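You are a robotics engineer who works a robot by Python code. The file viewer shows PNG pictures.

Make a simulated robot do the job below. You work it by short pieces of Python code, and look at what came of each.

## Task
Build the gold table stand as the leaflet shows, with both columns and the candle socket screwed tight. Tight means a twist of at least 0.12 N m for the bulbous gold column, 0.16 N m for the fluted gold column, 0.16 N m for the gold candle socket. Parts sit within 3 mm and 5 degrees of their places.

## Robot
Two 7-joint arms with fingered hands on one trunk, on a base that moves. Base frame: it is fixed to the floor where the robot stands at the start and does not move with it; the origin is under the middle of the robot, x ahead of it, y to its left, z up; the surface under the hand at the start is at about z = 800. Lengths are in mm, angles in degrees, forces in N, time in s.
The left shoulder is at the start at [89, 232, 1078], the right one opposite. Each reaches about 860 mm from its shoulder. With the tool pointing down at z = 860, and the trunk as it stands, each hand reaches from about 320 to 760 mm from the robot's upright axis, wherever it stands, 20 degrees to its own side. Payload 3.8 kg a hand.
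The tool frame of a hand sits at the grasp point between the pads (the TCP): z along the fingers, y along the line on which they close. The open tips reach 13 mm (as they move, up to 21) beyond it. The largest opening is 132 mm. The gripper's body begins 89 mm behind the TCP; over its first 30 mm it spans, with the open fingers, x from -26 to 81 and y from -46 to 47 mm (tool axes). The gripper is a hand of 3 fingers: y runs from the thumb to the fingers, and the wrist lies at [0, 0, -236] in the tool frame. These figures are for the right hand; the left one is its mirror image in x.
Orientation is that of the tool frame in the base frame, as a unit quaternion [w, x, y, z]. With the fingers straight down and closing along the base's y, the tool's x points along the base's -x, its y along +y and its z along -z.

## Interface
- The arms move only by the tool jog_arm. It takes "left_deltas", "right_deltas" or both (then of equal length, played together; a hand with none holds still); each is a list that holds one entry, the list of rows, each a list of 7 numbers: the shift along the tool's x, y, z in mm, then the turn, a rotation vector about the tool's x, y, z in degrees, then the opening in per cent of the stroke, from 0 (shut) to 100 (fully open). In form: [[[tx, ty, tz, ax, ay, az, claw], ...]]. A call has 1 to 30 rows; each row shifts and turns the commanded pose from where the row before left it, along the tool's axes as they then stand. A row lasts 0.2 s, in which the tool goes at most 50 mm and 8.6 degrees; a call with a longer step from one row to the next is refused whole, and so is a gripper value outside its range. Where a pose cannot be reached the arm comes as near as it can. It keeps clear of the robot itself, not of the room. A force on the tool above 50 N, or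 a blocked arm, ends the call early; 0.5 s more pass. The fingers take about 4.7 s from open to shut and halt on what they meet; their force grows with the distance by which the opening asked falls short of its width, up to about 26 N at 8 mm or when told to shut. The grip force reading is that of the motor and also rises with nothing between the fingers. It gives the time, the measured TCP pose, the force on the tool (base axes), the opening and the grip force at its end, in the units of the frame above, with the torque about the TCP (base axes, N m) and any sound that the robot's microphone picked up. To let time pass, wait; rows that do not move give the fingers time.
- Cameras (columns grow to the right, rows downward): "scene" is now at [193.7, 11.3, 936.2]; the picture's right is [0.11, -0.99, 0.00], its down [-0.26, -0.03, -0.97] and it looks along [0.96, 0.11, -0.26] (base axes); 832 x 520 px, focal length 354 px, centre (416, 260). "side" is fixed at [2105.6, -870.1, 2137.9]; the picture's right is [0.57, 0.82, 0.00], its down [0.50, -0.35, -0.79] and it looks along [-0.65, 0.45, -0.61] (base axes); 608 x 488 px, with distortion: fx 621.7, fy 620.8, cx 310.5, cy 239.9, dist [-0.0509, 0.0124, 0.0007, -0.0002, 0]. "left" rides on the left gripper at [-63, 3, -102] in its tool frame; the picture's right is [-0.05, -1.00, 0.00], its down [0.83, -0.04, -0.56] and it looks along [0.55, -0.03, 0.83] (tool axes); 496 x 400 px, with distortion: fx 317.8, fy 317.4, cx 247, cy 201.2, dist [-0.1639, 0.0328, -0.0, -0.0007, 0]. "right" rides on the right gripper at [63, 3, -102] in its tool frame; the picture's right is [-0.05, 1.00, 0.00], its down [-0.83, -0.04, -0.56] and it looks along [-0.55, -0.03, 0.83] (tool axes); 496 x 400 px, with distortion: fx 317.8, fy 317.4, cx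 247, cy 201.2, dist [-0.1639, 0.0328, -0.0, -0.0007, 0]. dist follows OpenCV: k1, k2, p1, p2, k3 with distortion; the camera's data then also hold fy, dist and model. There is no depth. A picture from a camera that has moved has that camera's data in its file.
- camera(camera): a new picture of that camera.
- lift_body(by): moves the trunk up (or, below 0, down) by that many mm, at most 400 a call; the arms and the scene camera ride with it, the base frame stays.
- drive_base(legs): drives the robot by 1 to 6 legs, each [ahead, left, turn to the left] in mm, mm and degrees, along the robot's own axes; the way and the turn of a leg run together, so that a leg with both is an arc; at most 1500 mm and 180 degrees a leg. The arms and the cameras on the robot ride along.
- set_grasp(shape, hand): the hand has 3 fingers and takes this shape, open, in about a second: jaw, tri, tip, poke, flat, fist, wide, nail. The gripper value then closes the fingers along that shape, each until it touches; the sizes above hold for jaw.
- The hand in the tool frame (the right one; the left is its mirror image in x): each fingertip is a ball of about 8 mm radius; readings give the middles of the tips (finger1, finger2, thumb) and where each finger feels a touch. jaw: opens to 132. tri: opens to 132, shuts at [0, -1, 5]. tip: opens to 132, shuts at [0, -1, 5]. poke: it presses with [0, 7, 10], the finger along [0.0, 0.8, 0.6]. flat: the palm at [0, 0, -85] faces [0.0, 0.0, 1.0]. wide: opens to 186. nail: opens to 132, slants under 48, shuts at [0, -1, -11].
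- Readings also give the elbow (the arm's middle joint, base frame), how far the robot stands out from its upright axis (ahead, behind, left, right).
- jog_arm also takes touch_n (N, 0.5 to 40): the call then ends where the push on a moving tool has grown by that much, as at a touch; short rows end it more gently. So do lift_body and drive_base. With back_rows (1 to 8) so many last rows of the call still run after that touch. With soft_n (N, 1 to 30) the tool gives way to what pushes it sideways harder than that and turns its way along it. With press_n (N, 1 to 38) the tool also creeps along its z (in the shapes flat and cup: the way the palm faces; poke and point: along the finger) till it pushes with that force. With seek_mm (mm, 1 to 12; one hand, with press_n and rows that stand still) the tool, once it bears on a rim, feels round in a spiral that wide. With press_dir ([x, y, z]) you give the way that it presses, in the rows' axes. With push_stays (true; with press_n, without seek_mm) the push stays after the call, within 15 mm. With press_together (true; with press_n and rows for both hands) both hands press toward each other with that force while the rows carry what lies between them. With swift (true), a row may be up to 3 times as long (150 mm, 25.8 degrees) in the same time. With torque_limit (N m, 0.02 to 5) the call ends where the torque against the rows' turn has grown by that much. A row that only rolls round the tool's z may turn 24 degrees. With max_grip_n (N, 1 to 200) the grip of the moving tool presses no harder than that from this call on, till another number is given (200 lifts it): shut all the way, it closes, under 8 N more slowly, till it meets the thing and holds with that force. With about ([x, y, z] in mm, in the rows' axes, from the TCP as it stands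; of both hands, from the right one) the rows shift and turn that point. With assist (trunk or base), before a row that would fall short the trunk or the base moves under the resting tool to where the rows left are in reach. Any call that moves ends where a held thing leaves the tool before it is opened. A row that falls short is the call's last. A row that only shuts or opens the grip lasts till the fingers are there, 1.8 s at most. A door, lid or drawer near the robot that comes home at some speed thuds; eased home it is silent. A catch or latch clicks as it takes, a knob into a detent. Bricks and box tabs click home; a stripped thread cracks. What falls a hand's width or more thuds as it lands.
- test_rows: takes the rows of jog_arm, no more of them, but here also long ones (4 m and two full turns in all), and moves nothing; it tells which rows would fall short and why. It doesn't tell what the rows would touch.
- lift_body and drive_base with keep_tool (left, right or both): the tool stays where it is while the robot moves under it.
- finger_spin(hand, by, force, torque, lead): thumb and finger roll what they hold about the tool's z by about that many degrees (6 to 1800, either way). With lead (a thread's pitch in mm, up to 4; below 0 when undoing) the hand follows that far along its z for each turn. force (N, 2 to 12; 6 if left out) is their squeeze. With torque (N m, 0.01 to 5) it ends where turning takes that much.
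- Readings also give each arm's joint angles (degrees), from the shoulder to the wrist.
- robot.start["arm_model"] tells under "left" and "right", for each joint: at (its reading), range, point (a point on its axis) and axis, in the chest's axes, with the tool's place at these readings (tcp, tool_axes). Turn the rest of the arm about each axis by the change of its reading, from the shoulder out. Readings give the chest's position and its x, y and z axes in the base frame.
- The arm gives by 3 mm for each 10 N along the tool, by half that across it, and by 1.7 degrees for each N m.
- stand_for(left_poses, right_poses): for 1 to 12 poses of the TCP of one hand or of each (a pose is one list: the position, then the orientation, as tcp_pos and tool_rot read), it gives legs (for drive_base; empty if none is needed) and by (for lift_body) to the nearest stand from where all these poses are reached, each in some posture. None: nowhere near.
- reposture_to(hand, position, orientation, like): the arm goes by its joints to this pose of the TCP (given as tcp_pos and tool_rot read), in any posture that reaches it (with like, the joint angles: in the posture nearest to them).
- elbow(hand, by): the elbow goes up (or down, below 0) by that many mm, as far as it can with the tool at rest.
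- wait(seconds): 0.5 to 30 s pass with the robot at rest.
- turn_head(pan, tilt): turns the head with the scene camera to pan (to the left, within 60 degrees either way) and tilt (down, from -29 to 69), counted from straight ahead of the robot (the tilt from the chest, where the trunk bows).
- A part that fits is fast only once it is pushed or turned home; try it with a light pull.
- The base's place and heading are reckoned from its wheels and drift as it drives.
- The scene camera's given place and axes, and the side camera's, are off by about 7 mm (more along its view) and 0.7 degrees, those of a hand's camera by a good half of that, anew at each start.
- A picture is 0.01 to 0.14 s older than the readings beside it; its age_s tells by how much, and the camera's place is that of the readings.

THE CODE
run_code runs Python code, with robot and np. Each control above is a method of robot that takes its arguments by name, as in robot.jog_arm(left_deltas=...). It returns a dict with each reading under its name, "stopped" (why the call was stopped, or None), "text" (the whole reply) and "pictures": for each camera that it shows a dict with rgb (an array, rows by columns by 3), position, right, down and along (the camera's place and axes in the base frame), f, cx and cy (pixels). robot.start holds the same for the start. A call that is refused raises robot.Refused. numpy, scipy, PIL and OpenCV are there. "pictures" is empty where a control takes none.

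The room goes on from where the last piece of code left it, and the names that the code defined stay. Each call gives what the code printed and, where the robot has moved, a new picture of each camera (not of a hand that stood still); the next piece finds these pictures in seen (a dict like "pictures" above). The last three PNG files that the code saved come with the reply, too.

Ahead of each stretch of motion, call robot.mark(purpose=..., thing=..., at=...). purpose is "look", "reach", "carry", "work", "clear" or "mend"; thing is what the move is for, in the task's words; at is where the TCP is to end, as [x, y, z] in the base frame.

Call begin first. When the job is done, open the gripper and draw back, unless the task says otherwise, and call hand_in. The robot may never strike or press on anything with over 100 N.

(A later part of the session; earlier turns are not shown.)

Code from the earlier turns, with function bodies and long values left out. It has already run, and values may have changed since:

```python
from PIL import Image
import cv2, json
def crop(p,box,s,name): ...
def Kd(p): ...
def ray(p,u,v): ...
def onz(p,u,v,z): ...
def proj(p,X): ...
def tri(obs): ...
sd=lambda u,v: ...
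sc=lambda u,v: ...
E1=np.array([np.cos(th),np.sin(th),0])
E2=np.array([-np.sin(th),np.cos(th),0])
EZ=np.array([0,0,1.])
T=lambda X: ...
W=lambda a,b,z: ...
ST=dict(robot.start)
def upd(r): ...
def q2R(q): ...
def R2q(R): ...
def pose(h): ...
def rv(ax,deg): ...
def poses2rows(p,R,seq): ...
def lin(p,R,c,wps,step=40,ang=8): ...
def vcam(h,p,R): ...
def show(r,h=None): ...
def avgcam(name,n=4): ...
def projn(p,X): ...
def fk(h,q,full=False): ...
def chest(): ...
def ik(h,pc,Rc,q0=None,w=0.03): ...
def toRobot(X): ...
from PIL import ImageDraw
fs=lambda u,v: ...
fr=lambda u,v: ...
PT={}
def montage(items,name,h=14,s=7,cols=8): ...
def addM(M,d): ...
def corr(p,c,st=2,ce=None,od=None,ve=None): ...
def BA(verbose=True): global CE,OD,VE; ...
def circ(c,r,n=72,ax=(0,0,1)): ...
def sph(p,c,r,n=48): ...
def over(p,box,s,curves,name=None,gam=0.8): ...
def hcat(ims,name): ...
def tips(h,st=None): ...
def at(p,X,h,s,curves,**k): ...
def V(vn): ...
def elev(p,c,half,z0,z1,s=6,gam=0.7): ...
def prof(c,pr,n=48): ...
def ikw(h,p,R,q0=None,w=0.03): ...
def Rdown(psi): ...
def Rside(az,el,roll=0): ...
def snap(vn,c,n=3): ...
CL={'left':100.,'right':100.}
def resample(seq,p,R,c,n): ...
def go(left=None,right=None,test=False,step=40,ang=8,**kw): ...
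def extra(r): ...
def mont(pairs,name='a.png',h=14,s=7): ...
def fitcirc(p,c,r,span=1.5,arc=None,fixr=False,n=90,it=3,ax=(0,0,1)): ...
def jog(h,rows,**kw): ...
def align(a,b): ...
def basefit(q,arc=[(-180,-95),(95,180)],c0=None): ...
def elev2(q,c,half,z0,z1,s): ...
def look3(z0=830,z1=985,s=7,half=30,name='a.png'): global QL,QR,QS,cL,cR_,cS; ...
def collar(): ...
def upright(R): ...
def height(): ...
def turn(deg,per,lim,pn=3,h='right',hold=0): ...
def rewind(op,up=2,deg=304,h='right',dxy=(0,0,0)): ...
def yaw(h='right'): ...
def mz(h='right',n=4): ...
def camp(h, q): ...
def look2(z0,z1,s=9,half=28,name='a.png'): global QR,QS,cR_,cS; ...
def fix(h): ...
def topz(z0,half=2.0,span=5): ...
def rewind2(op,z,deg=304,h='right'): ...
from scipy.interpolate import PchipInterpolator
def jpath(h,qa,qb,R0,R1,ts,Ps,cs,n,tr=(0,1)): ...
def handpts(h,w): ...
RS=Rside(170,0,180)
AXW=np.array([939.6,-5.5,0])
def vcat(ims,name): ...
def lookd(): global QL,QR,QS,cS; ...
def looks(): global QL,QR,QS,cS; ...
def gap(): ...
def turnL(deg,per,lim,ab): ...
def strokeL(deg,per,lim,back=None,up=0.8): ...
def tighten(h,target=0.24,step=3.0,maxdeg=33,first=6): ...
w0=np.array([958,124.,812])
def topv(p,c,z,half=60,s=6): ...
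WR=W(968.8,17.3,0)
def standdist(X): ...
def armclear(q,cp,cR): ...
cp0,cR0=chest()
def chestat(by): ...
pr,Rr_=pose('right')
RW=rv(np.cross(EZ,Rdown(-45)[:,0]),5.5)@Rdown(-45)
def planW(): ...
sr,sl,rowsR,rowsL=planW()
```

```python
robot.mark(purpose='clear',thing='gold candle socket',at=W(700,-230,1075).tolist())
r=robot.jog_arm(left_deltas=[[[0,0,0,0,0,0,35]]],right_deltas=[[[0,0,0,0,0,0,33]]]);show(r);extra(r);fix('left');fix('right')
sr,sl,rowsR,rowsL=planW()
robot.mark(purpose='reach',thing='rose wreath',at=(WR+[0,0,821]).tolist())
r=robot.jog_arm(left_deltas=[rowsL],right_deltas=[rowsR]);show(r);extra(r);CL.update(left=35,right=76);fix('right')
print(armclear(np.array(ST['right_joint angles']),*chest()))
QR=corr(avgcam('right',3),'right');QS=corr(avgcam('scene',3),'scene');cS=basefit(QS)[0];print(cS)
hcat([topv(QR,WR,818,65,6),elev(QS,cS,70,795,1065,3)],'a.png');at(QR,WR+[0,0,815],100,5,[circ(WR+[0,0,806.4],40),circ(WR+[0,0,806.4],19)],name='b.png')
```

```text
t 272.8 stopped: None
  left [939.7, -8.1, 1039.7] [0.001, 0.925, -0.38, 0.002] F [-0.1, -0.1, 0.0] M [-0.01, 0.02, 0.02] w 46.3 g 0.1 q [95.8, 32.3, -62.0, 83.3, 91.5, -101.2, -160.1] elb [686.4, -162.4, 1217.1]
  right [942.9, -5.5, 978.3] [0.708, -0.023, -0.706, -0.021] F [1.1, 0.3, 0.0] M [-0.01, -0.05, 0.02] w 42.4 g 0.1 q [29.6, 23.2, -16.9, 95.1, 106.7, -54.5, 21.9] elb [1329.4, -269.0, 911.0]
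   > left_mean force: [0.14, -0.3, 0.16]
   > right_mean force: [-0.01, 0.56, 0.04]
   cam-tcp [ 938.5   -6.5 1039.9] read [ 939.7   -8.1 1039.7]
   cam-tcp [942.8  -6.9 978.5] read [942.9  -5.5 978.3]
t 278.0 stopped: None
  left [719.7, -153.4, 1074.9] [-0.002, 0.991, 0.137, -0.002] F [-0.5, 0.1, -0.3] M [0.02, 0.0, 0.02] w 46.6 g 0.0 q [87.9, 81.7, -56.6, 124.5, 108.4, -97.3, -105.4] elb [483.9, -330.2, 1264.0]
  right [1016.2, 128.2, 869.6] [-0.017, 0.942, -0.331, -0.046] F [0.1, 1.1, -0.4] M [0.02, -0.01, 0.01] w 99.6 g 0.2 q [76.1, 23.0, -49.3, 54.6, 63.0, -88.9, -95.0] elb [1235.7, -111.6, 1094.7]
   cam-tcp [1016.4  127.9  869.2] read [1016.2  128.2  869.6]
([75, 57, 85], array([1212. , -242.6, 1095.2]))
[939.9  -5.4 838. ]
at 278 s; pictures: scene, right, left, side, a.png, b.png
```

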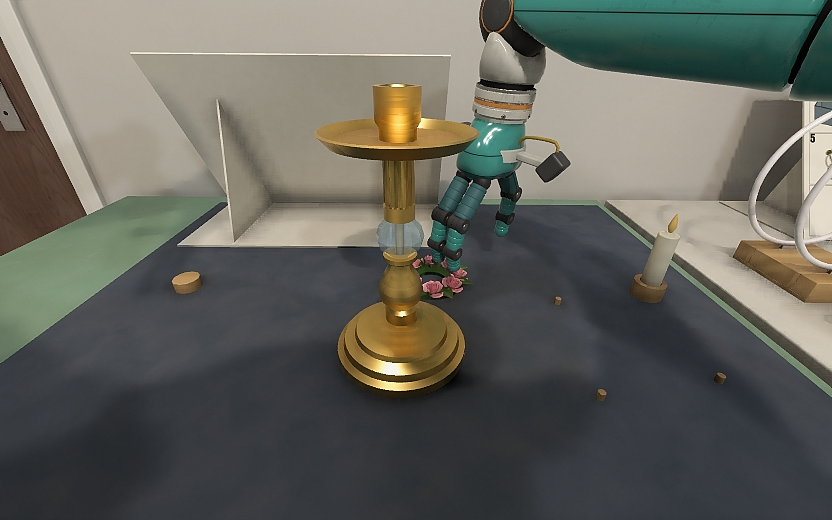

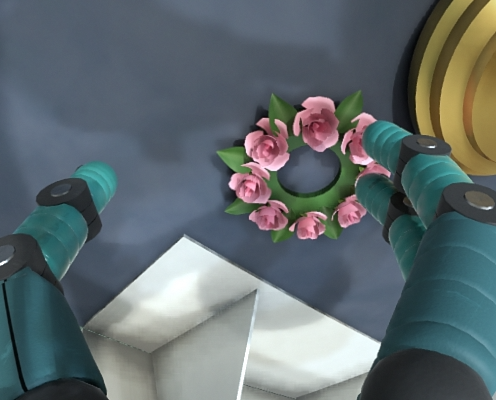

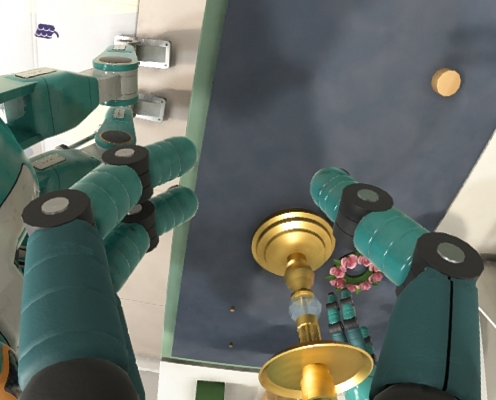

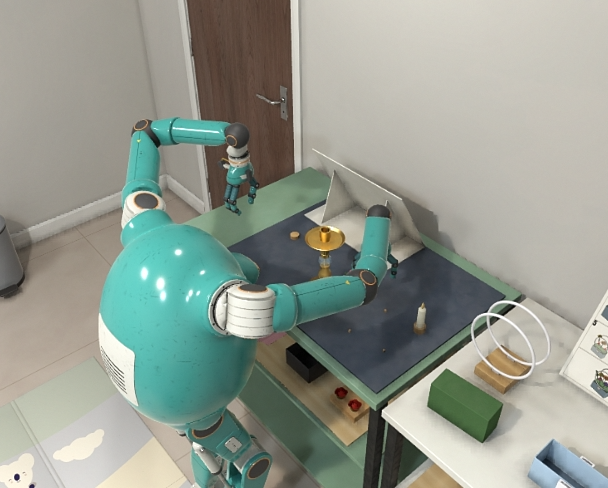

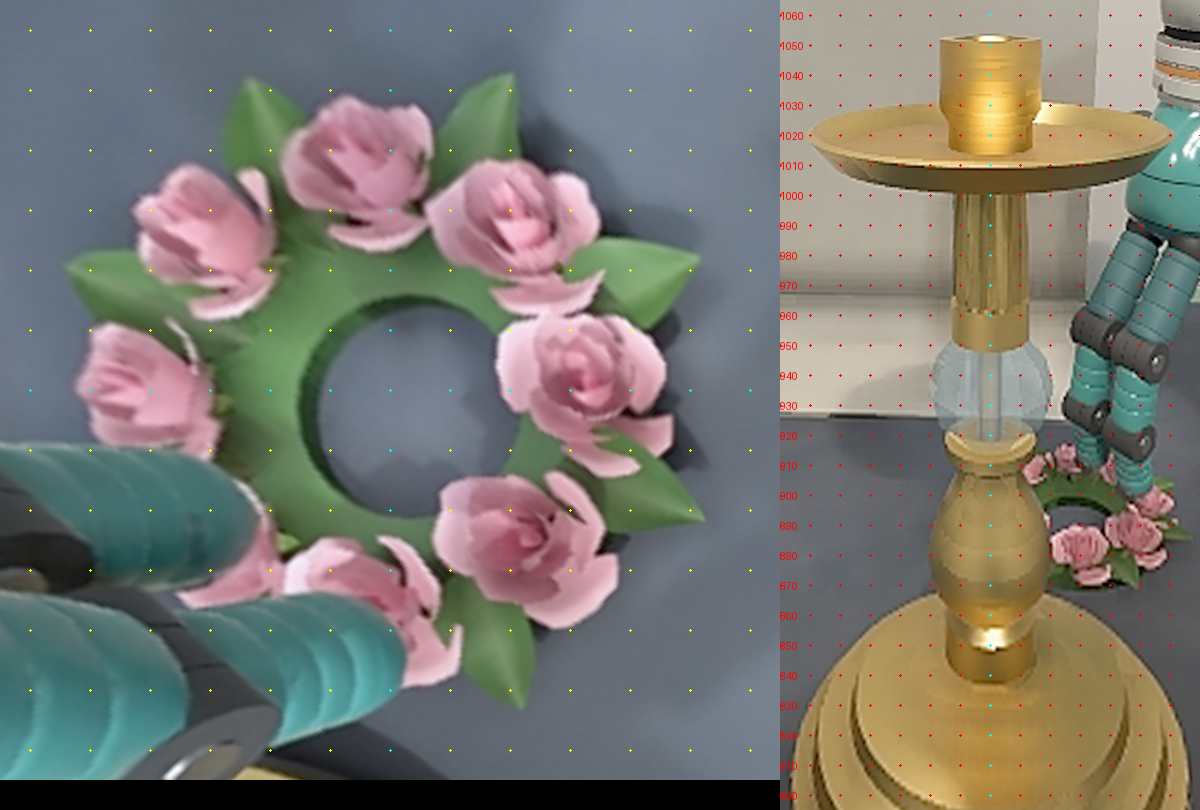

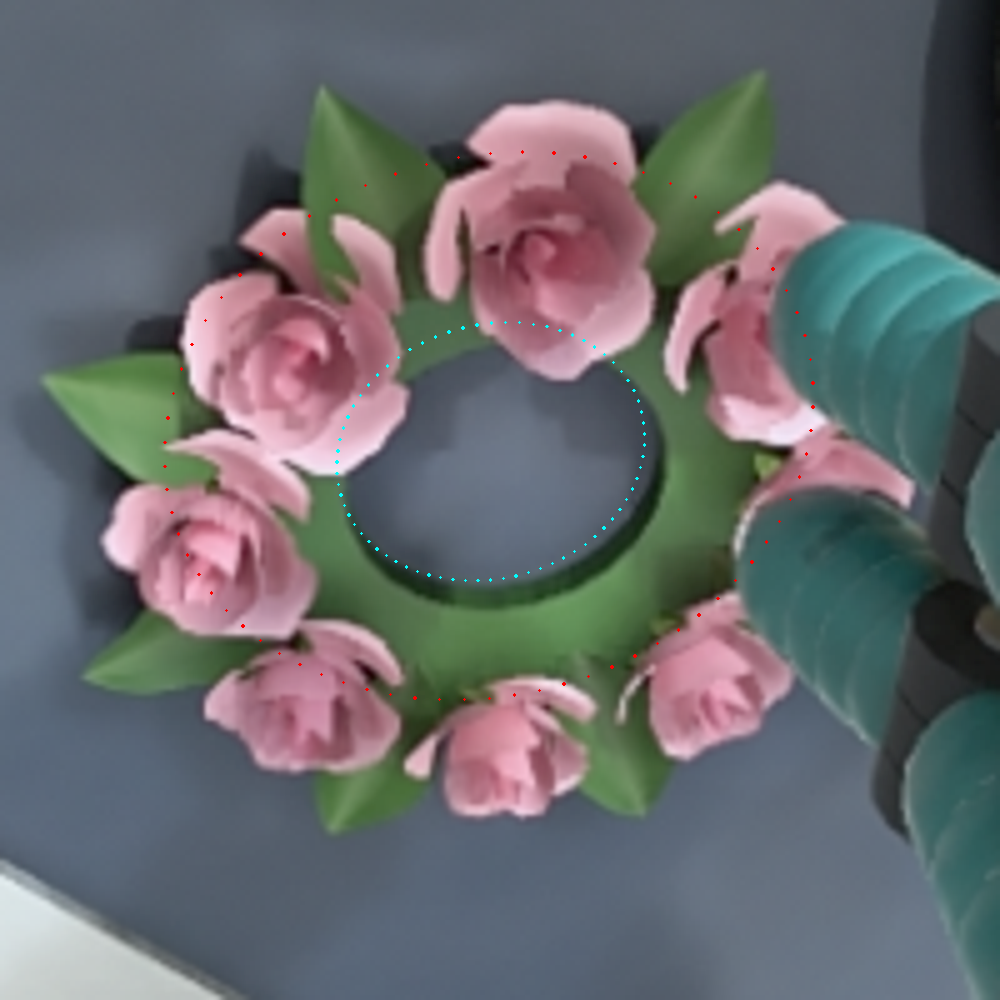

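```python
WR=W(968.0,16.7,0)
r=robot.elbow(hand='right',by=50);show(r,'right');fix('right')
pw=WR+[0,0,842]-RW@[0,1.5,0]-(RW[:,2]*5)*[1,1,0]
r=go(right=[(pw+[0,0,14]+12*E1,RW,76,16),(pw,RW,76,9)]);fix('right')
print(armclear(np.array(ST['right_joint angles']),*chest()),pw)
QR=corr(avgcam('right',3),'right');QS=corr(avgcam('scene',3),'scene');QL=corr(avgcam('left',3),'left');print(basefit(QS)[0]);print([T(t-WR) for t in tips('right')])
hcat([topv(QR,WR,818,65,6),over(QL,(230,200,420,400),4,[])],'a.png')
```

```text
t 279.2 stopped: None
  right [1016.1, 129.0, 868.5] [-0.016, 0.942, -0.331, -0.046] F [0.1, 0.6, 0.0] M [0.0, 0.02, 0.01] w 99.6 g 0.0 q [85.2, 28.1, -73.8, 54.4, 85.0, -76.8, -91.8] elb [1239.0, -98.6, 1147.1]
   cam-tcp [1015.7  127.2  868.5] read [1016.1  129.   868.5]
t 280.8 stopped: None
  right [962.1, 122.4, 842.7] [-0.016, 0.942, -0.331, -0.047] F [-0.6, 1.1, 0.2] M [0.03, 0.0, -0.01] w 99.6 g 0.0 q [85.6, 17.0, -73.8, 42.4, 83.3, -75.0, -93.0] elb [1176.5, -108.7, 1126.8]
   cam-tcp [961.1 121.9 841.8] read [962.1 122.4 842.7]
([31, 26, 70], array([1161.1, -235.7, 1129.3])) [961.8 122.  842. ]
[939.7  -5.4 838. ]
[array([-30.6, -47.5, 835.2]), array([-48.9, -31.2, 837.8]), array([ 42.5,  42.8, 838. ])]
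at 281 s; pictures: scene, right, side, a.png
```

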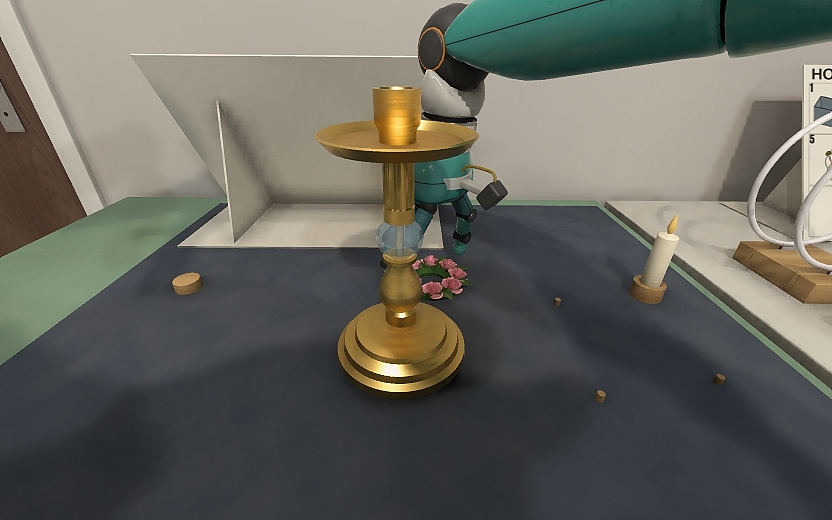

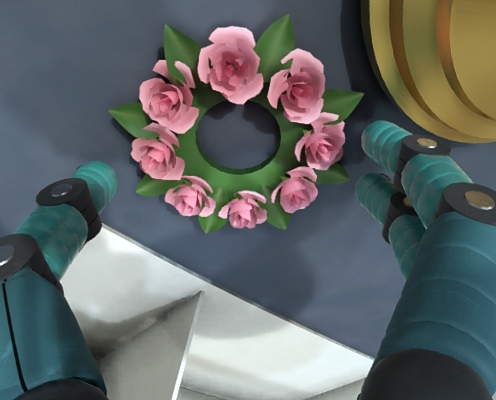

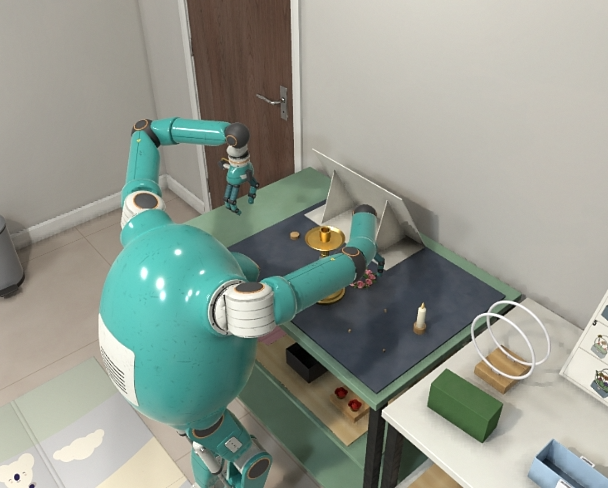

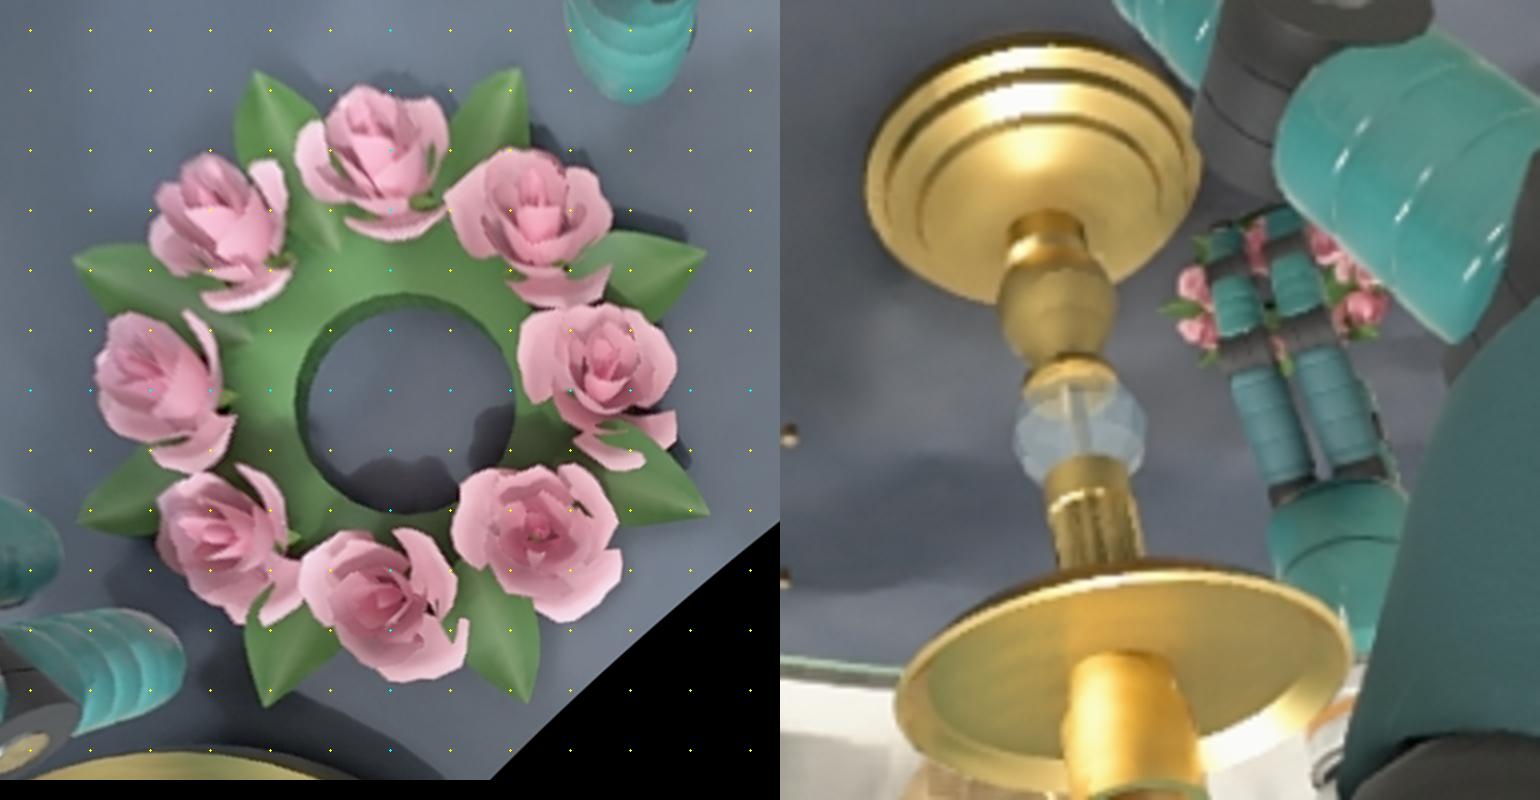

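```python
p,R=pose('right');d=R.T@-EZ
r=jog('right',[[*(d*4.5),0,0,0,75]]*3+[[*(d*2),0,0,0,73]]*3,touch_n=2.5);fix('right');print([T(t-WR) for t in tips('right')])
print(armclear(np.array(ST['right_joint angles']),*chest()))
if not r['stopped']:
    r=jog('right',[[0]*7]*3,max_grip_n=5);print(r['right_fingertips'])
QR=corr(avgcam('right',3),'right');QS=corr(avgcam('scene',3),'scene');print(basefit(QS)[0])
hcat([topv(QR,WR,818,65,6),over(QS,(370,220,500,320),6,[])],'a.png')
```

```text
t 282.5 stopped: stopped in row 6 (right hand): the force on the tool changed by as much as was asked; the commanded pose now lies on the row's line, as far along as the tool got
  right [962.2, 123.9, 827.6] [-0.017, 0.942, -0.331, -0.047] F [0.1, 0.4, 2.1] M [0.04, -0.01, -0.01] w 96.9 g 9.3 q [84.6, 15.9, -73.8, 40.3, 82.6, -73.9, -94.2] elb [1175.0, -110.9, 1119.9]
   > right_touch: [[8.8, 51.5, 5.3], [-9.3, 50.5, 6.7], [1.3, -49.0, 3.8]]
   > stopped in row 6 (right hand): the force on the tool changed by as much as was asked; the commanded pose now lies on the row's line, as far along as the tool got
   cam-tcp [962.6 123.7 829.6] read [962.2 123.9 827.6]
[array([-29.3, -45.9, 821.9]), array([-45.8, -28.1, 825.2]), array([ 41.6,  42.5, 824.7])]
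([23, 27, 74], array([1157.1, -237.8, 1122. ]))
[939.7  -5.3 838. ]
at 282 s; pictures: scene, right, side, a.png
```

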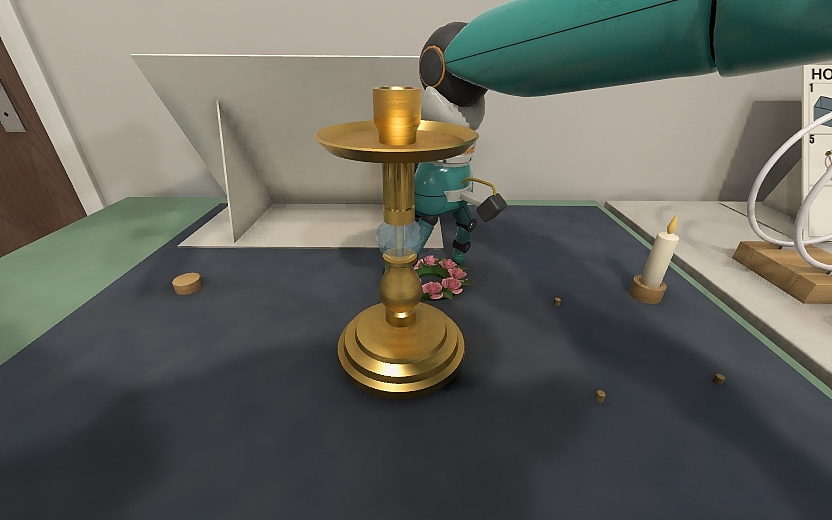

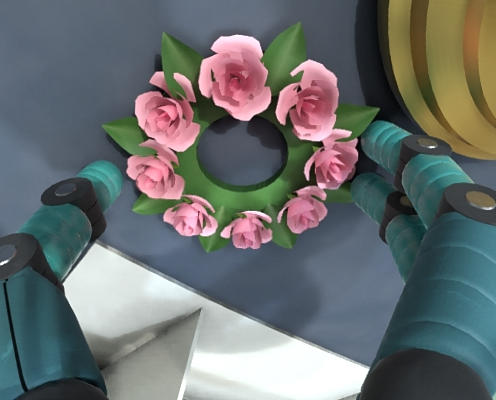

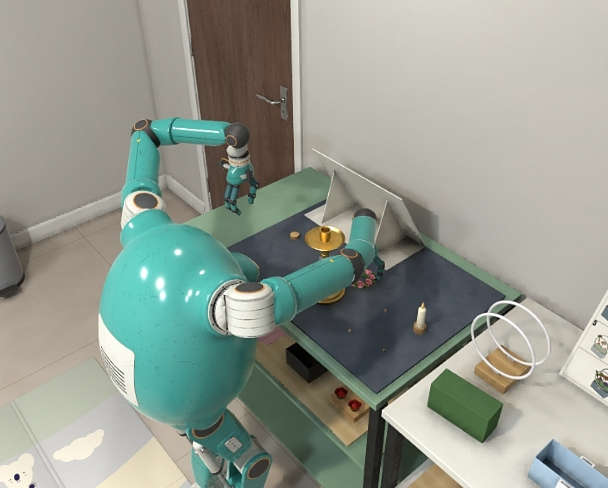

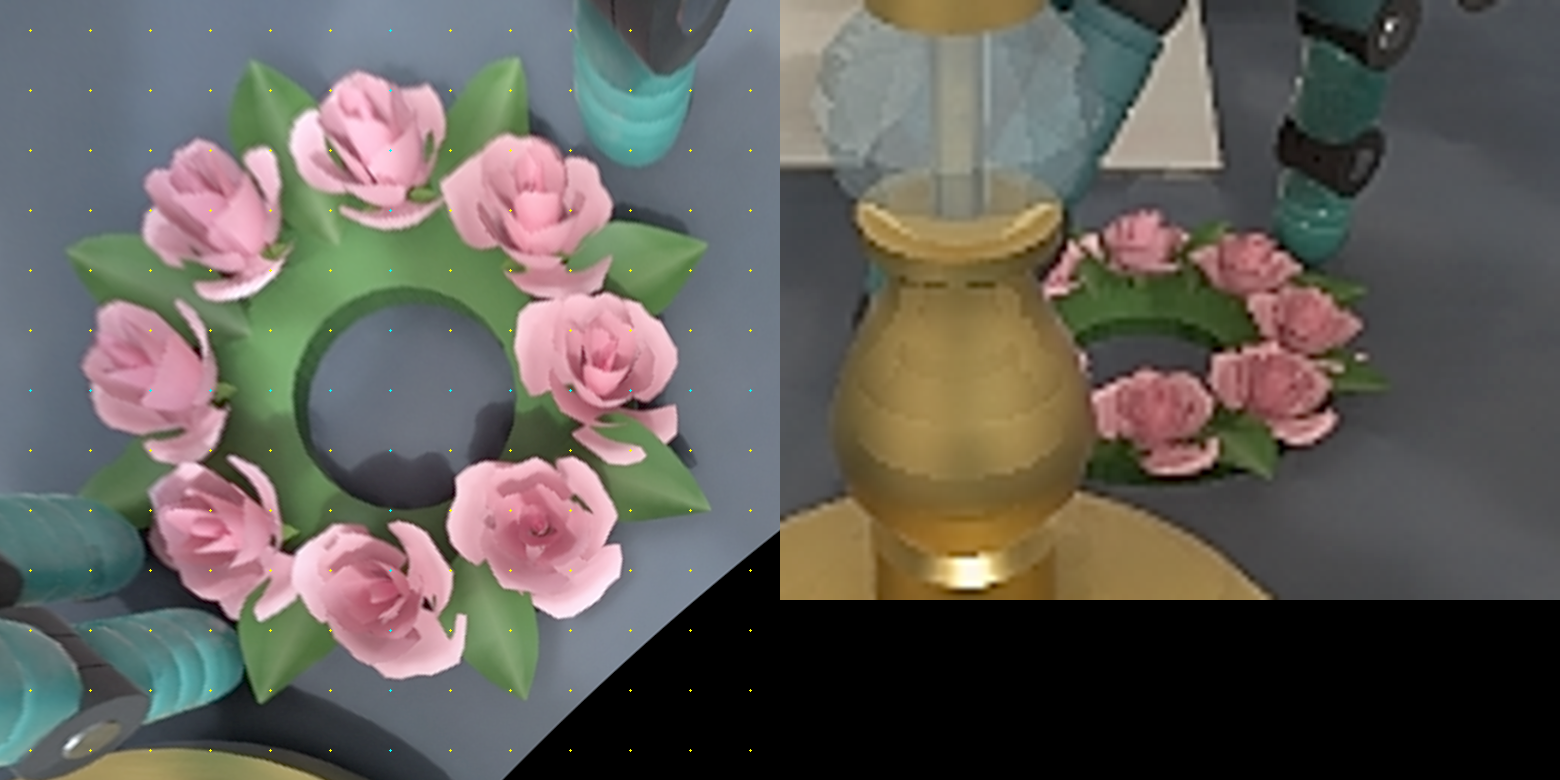

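```python
r=jog('right',[[0]*7],max_grip_n=6);print(r['right_fingertips']);fix('right');p,R=pose('right')
WQ0=corr(avgcam('right',3),'right')
c,rr,e,Pn=fitcirc(WQ0,WR+[0,0,810.5],18.5,span=1.5,arc=[(-110,110)]);print(c,rr,e);WH=R.T@(c-p);WRr=rr;print(WH)
robot.mark(purpose='carry',thing='rose wreath',at=(AXW+[0,0,1039]).tolist())
r=go(right=[(p+[0,0,16],R,0,6),(p+[0,0,34]+22*E1,R,0,12)]);print(r['right_fingertips']);fix('right');p,R=pose('right')
QR=corr(avgcam('right',3),'right');QS=corr(avgcam('scene',3),'scene')
c,rr,e,Pn2=fitcirc(QR,p+R@WH,WRr,span=1.5,arc=[(-110,110)]);print(c,rr,e,R.T@(c-p))
hcat([over(WQ0,(80,0,400,280),2.4,[Pn]),over(QR,(80,0,400,280),2.4,[Pn2])],'a.png')
```

```text
t 283.2 stopped: None
  right [961.2, 123.3, 828.8] [-0.017, 0.942, -0.331, -0.047] F [-0.3, 0.6, -0.3] M [0.01, -0.01, 0.0] w 96.8 g 6.0 q [84.5, 16.2, -73.8, 41.0, 82.6, -73.8, -93.8] elb [1178.6, -111.9, 1123.3]
   > left_mean force: [-0.04, 0.04, -0.17]
   > right_mean force: [-0.02, 0.39, 0.84]
   > right_touch: [[9.0, 51.5, 6.4], [-8.4, 50.1, 5.3], [1.5, -49.9, 4.7]]
[[12.0, 57.3, 5.0], [-12.5, 56.0, 5.6], [-0.1, -56.2, 4.3]]
   cam-tcp [963.1 122.1 829.1] read [961.2 123.3 828.8]
[960.1 121.3 810.5] 19.796574904884444 0.041382499026642705
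[ 0.7  2.4 18.5]
t 284.9 stopped: None
  right [983.4, 124.3, 861.9] [-0.016, 0.942, -0.332, -0.048] F [0.2, -0.3, -1.1] M [-0.02, 0.02, -0.04] w 97.4 g 5.8 q [85.4, 22.6, -72.3, 49.5, 82.9, -77.2, -91.4] elb [1206.9, -103.5, 1138.5]
   > right_touch: [[9.2, 51.8, 5.9], [-8.4, 50.4, 6.0], [1.1, -49.2, 4.1]]
[[12.0, 57.3, 5.0], [-12.5, 56.0, 5.6], [-0.1, -56.2, 4.3]]
   cam-tcp [984.9 123.7 862.6] read [983.4 124.3 861.9]
[982.  122.5 843.9] 19.78480443260963 0.04732201890952581 [ 0.9  2.6 18.5]
at 285 s; pictures: scene, right, side, a.png
```

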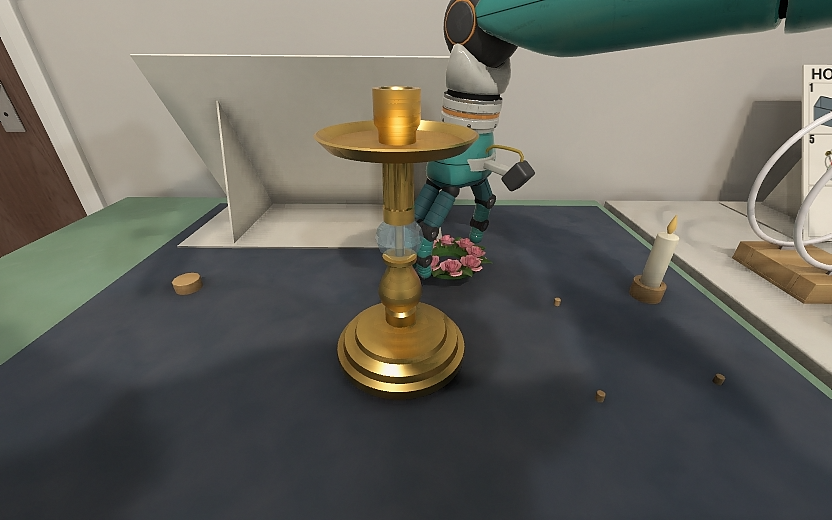

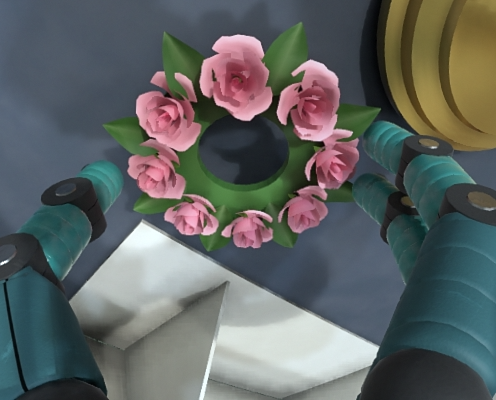

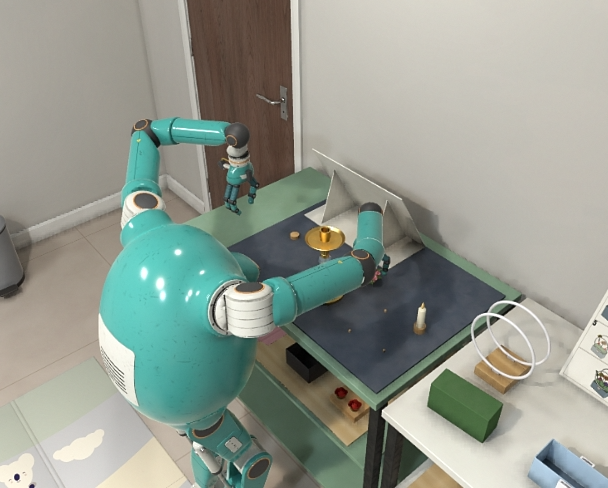

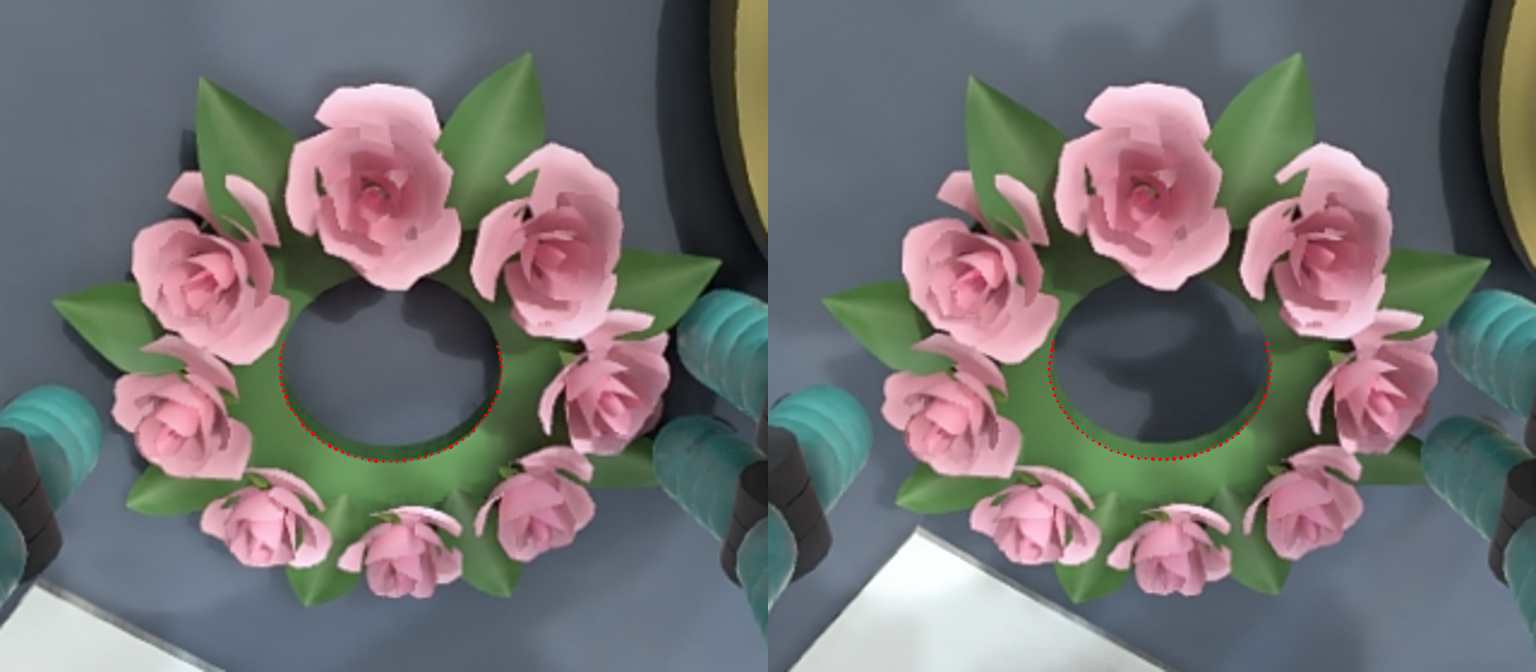

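```python
AXW=np.array([939.5,-6.0,0])
p,R=pose('right');ph=AXW+[0,0,1063]-R@WH
ts=[0,.22,.55,.68,.9,1];Ps=[p,W(1058,8,915),W(1060,-8,1060),W(1030,-35,1094),ph+[0,0,11]+9*E1+6*E2,ph]
f=PchipInterpolator(ts,np.array(Ps));seq=[(f(t),R,0) for t in np.linspace(0,1,21)[1:]]
hp_=handpts('right',74)
print([round(standdist(np.r_[q+hp_[:9]@R.T]).min()-10) for q,_,_ in seq]);print([round(standdist(circ(q+R@WH-[0,0,4],50)).min()) for q,_,_ in seq])
rows=poses2rows(p,R,seq);t=robot.test_rows(right_deltas=[rows])['text'];print(t,np.linalg.norm(np.array(rows)[:,:3],axis=1).max())
if t.startswith('every'):
    r=jog('right',rows);fix('right')
def lookw():
    global QR,QS,cS
    p,R=pose('right');QR=corr(avgcam('right',3),'right');QS=corr(avgcam('scene',3),'scene');cS=basefit(QS)[0]
    c,rr,e,Pn=fitcirc(QR,p+R@WH,WRr,span=1.2,arc=[(-110,110)],fixr=True);c2,rr2,e2,Pn2=fitcirc(QR,AXW+[0,0,1052.3],12.6,span=2.5,fixr=True);print('hole',c,e,R.T@(c-p),'socket',c2,rr2,e2,'off',T(c-c2))
    over(QR,(80,0,400,280),4,[Pn,Pn2],'a.png');elev(QS,cS,75,1000,1100,9).save('b.png')
lookw()
```

```text
[38, 52, 63, 65, 54, 41, 34, 27, 27, 38, 45, 50, 55, 43, 29, 25, 28, 34, 36, 35]
[42, 56, 70, 84, 93, 96, 87, 69, 56, 51, 51, 50, 50, 47, 24, 18, 19, 28, 32, 34]
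every row is in reach
right fingertips at the last pose, as now bent (base frame): [[913.0, -55.0, 1075.0], [895.0, -39.0, 1076.0], [975.0, 40.0, 1077.0]] 30.04969411600599
t 289.4 stopped: None
  right [939.3, -3.1, 1080.3] [-0.015, 0.942, -0.332, -0.045] F [-0.3, -0.2, -1.2] M [-0.01, 0.01, 0.05] w 97.4 g 6.4 q [102.6, 33.6, -65.1, 83.3, 95.7, -95.7, -62.4] elb [1238.9, -104.1, 1257.2]
   > right_touch: [[8.8, 51.3, 6.1], [-8.6, 49.4, 6.3], [0.4, -48.9, 4.6]]
   cam-tcp [ 940.4   -3.9 1080. ] read [ 939.3   -3.1 1080.3]
hole [ 937.9   -5.4 1061.6] 0.04141247802055226 [ 1.2  2.7 18.5] socket [ 940.2   -5.6 1052.3] 12.6 0.18706083676425855 off [-2.3  0.4  9.3]
at 289 s; pictures: scene, right, side, a.png, b.png
```

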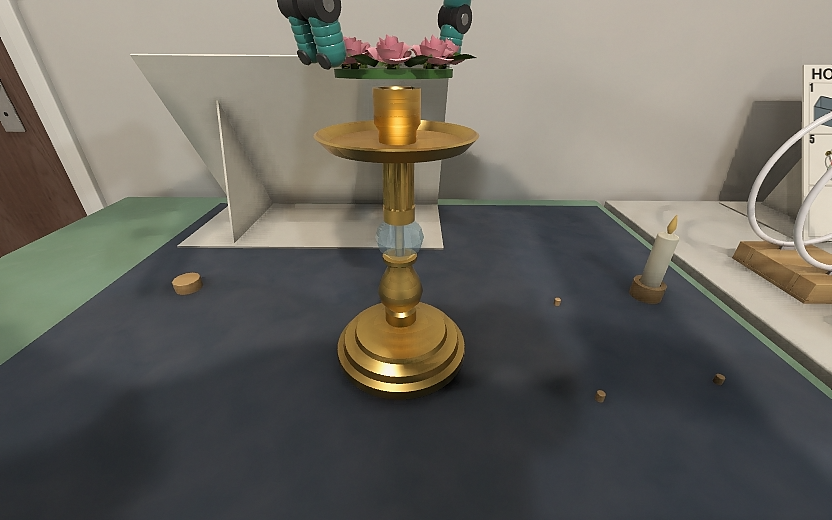

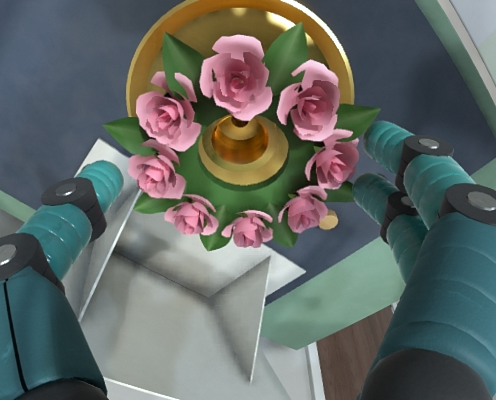

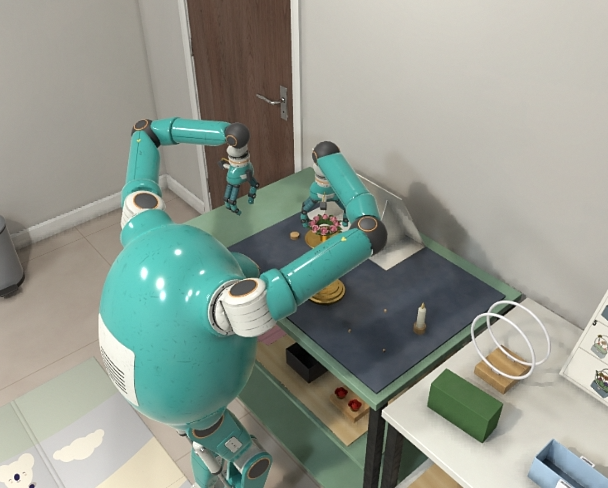

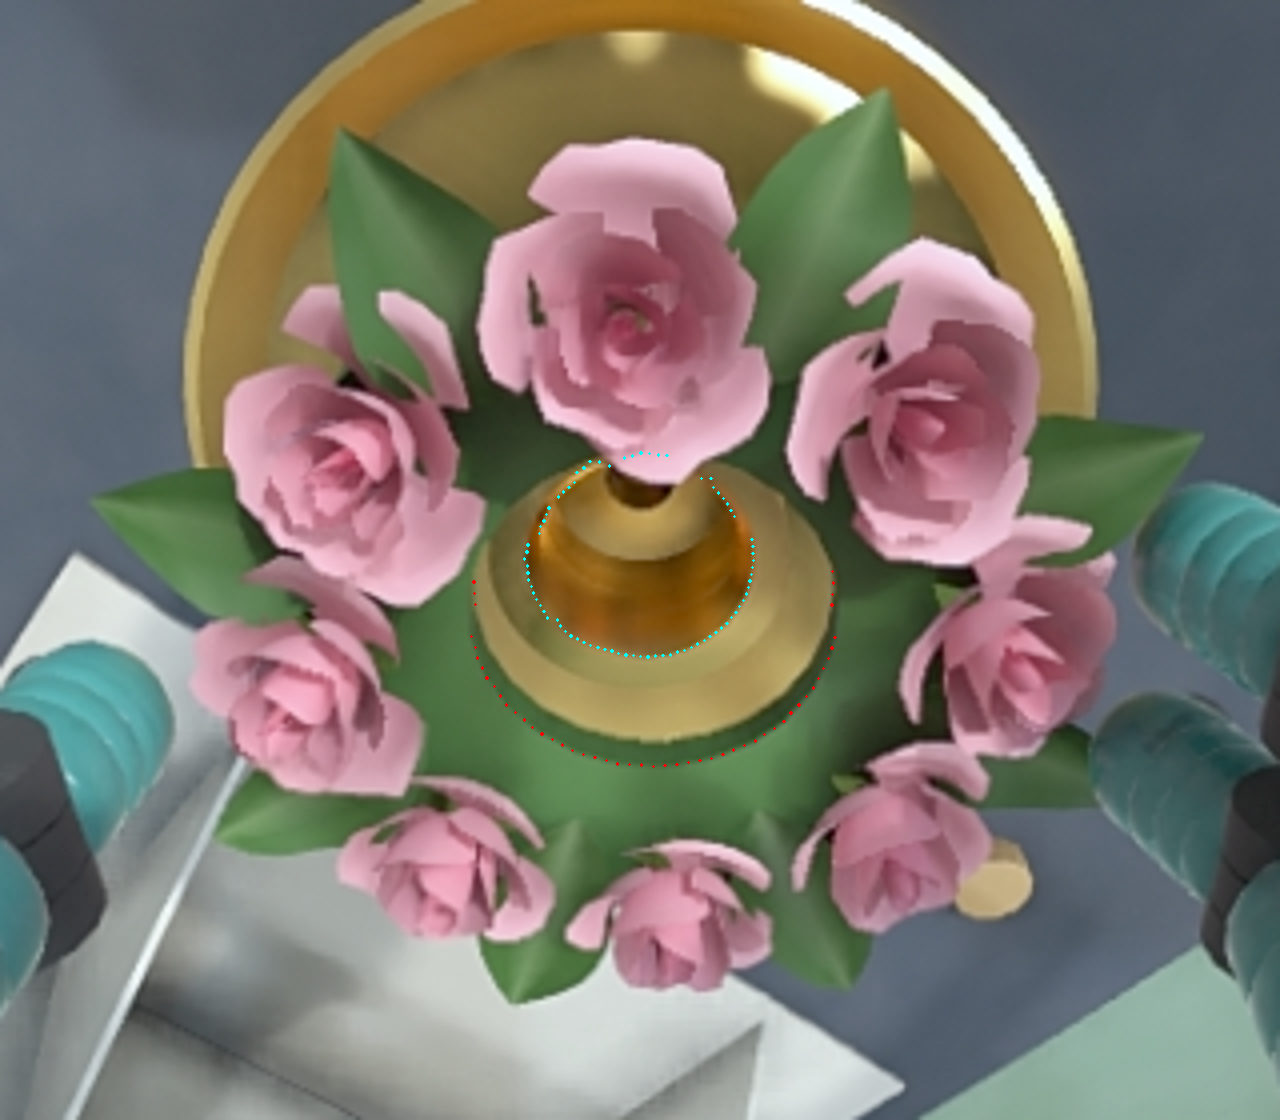

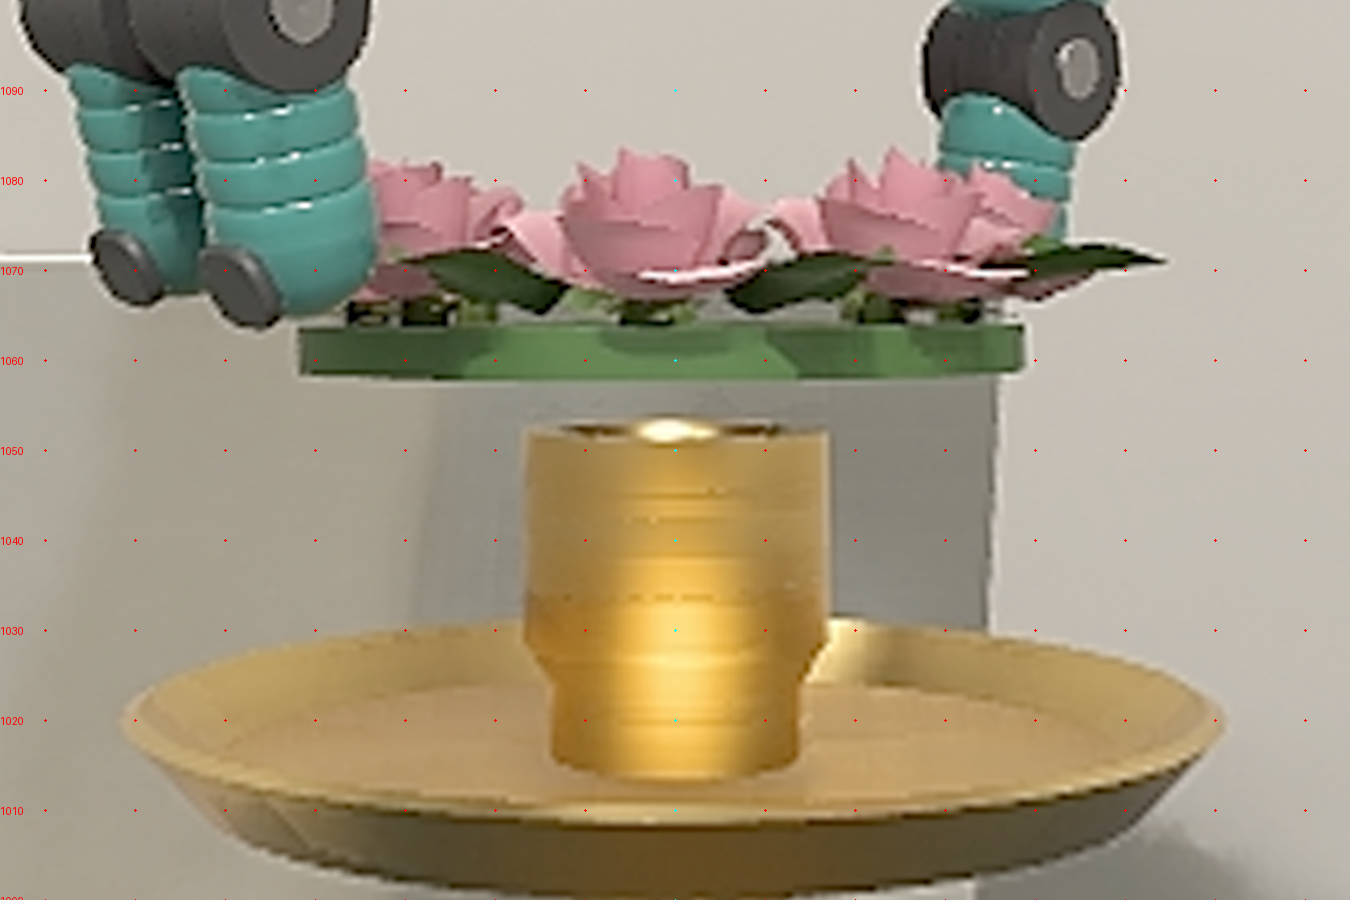

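```python
p,R=pose('right');c=p+R@WH;o=QR['position'];k=(o[2]-(c[2]+2.3))/(o[2]-c[2]);WH=R.T@(o+(c-o)*k-p);WRr*=k;print(WH,WRr)
d=R.T@-EZ
r=jog('right',[[*(R.T@(1.5*E1+0.6*E2)+2.5*d),0,0,0,0]]+[[*(d*3),0,0,0,0]]*2+[[*(d*4.5),0,0,0,0]]*6,touch_n=2.5);fix('right');lookw()
```

```text
[ 1.9  2.5 16.1] 19.407561664334214
t 291.5 stopped: None
  right [941.0, -2.8, 1046.8] [-0.015, 0.942, -0.332, -0.046] F [-0.5, -0.6, -0.2] M [-0.03, -0.02, 0.04] w 97.4 g 6.6 q [99.2, 33.5, -66.4, 85.5, 93.0, -93.1, -61.7] elb [1240.8, -101.0, 1235.8]
   > right_touch: [[9.3, 52.2, 5.8], [-9.2, 49.9, 5.8], [1.5, -49.1, 3.5]]
   cam-tcp [ 941.2   -4.  1046. ] read [ 941.    -2.8 1046.8]
hole [ 939.1   -5.9 1030.1] 0.1167954056231153 [ 1.4  3.  16.1] socket [ 939.6   -6.1 1052.3] 12.6 0.18626733637851434 off [ -0.5   0.3 -22.2]
at 292 s; pictures: scene, right, side, a.png, b.png
```

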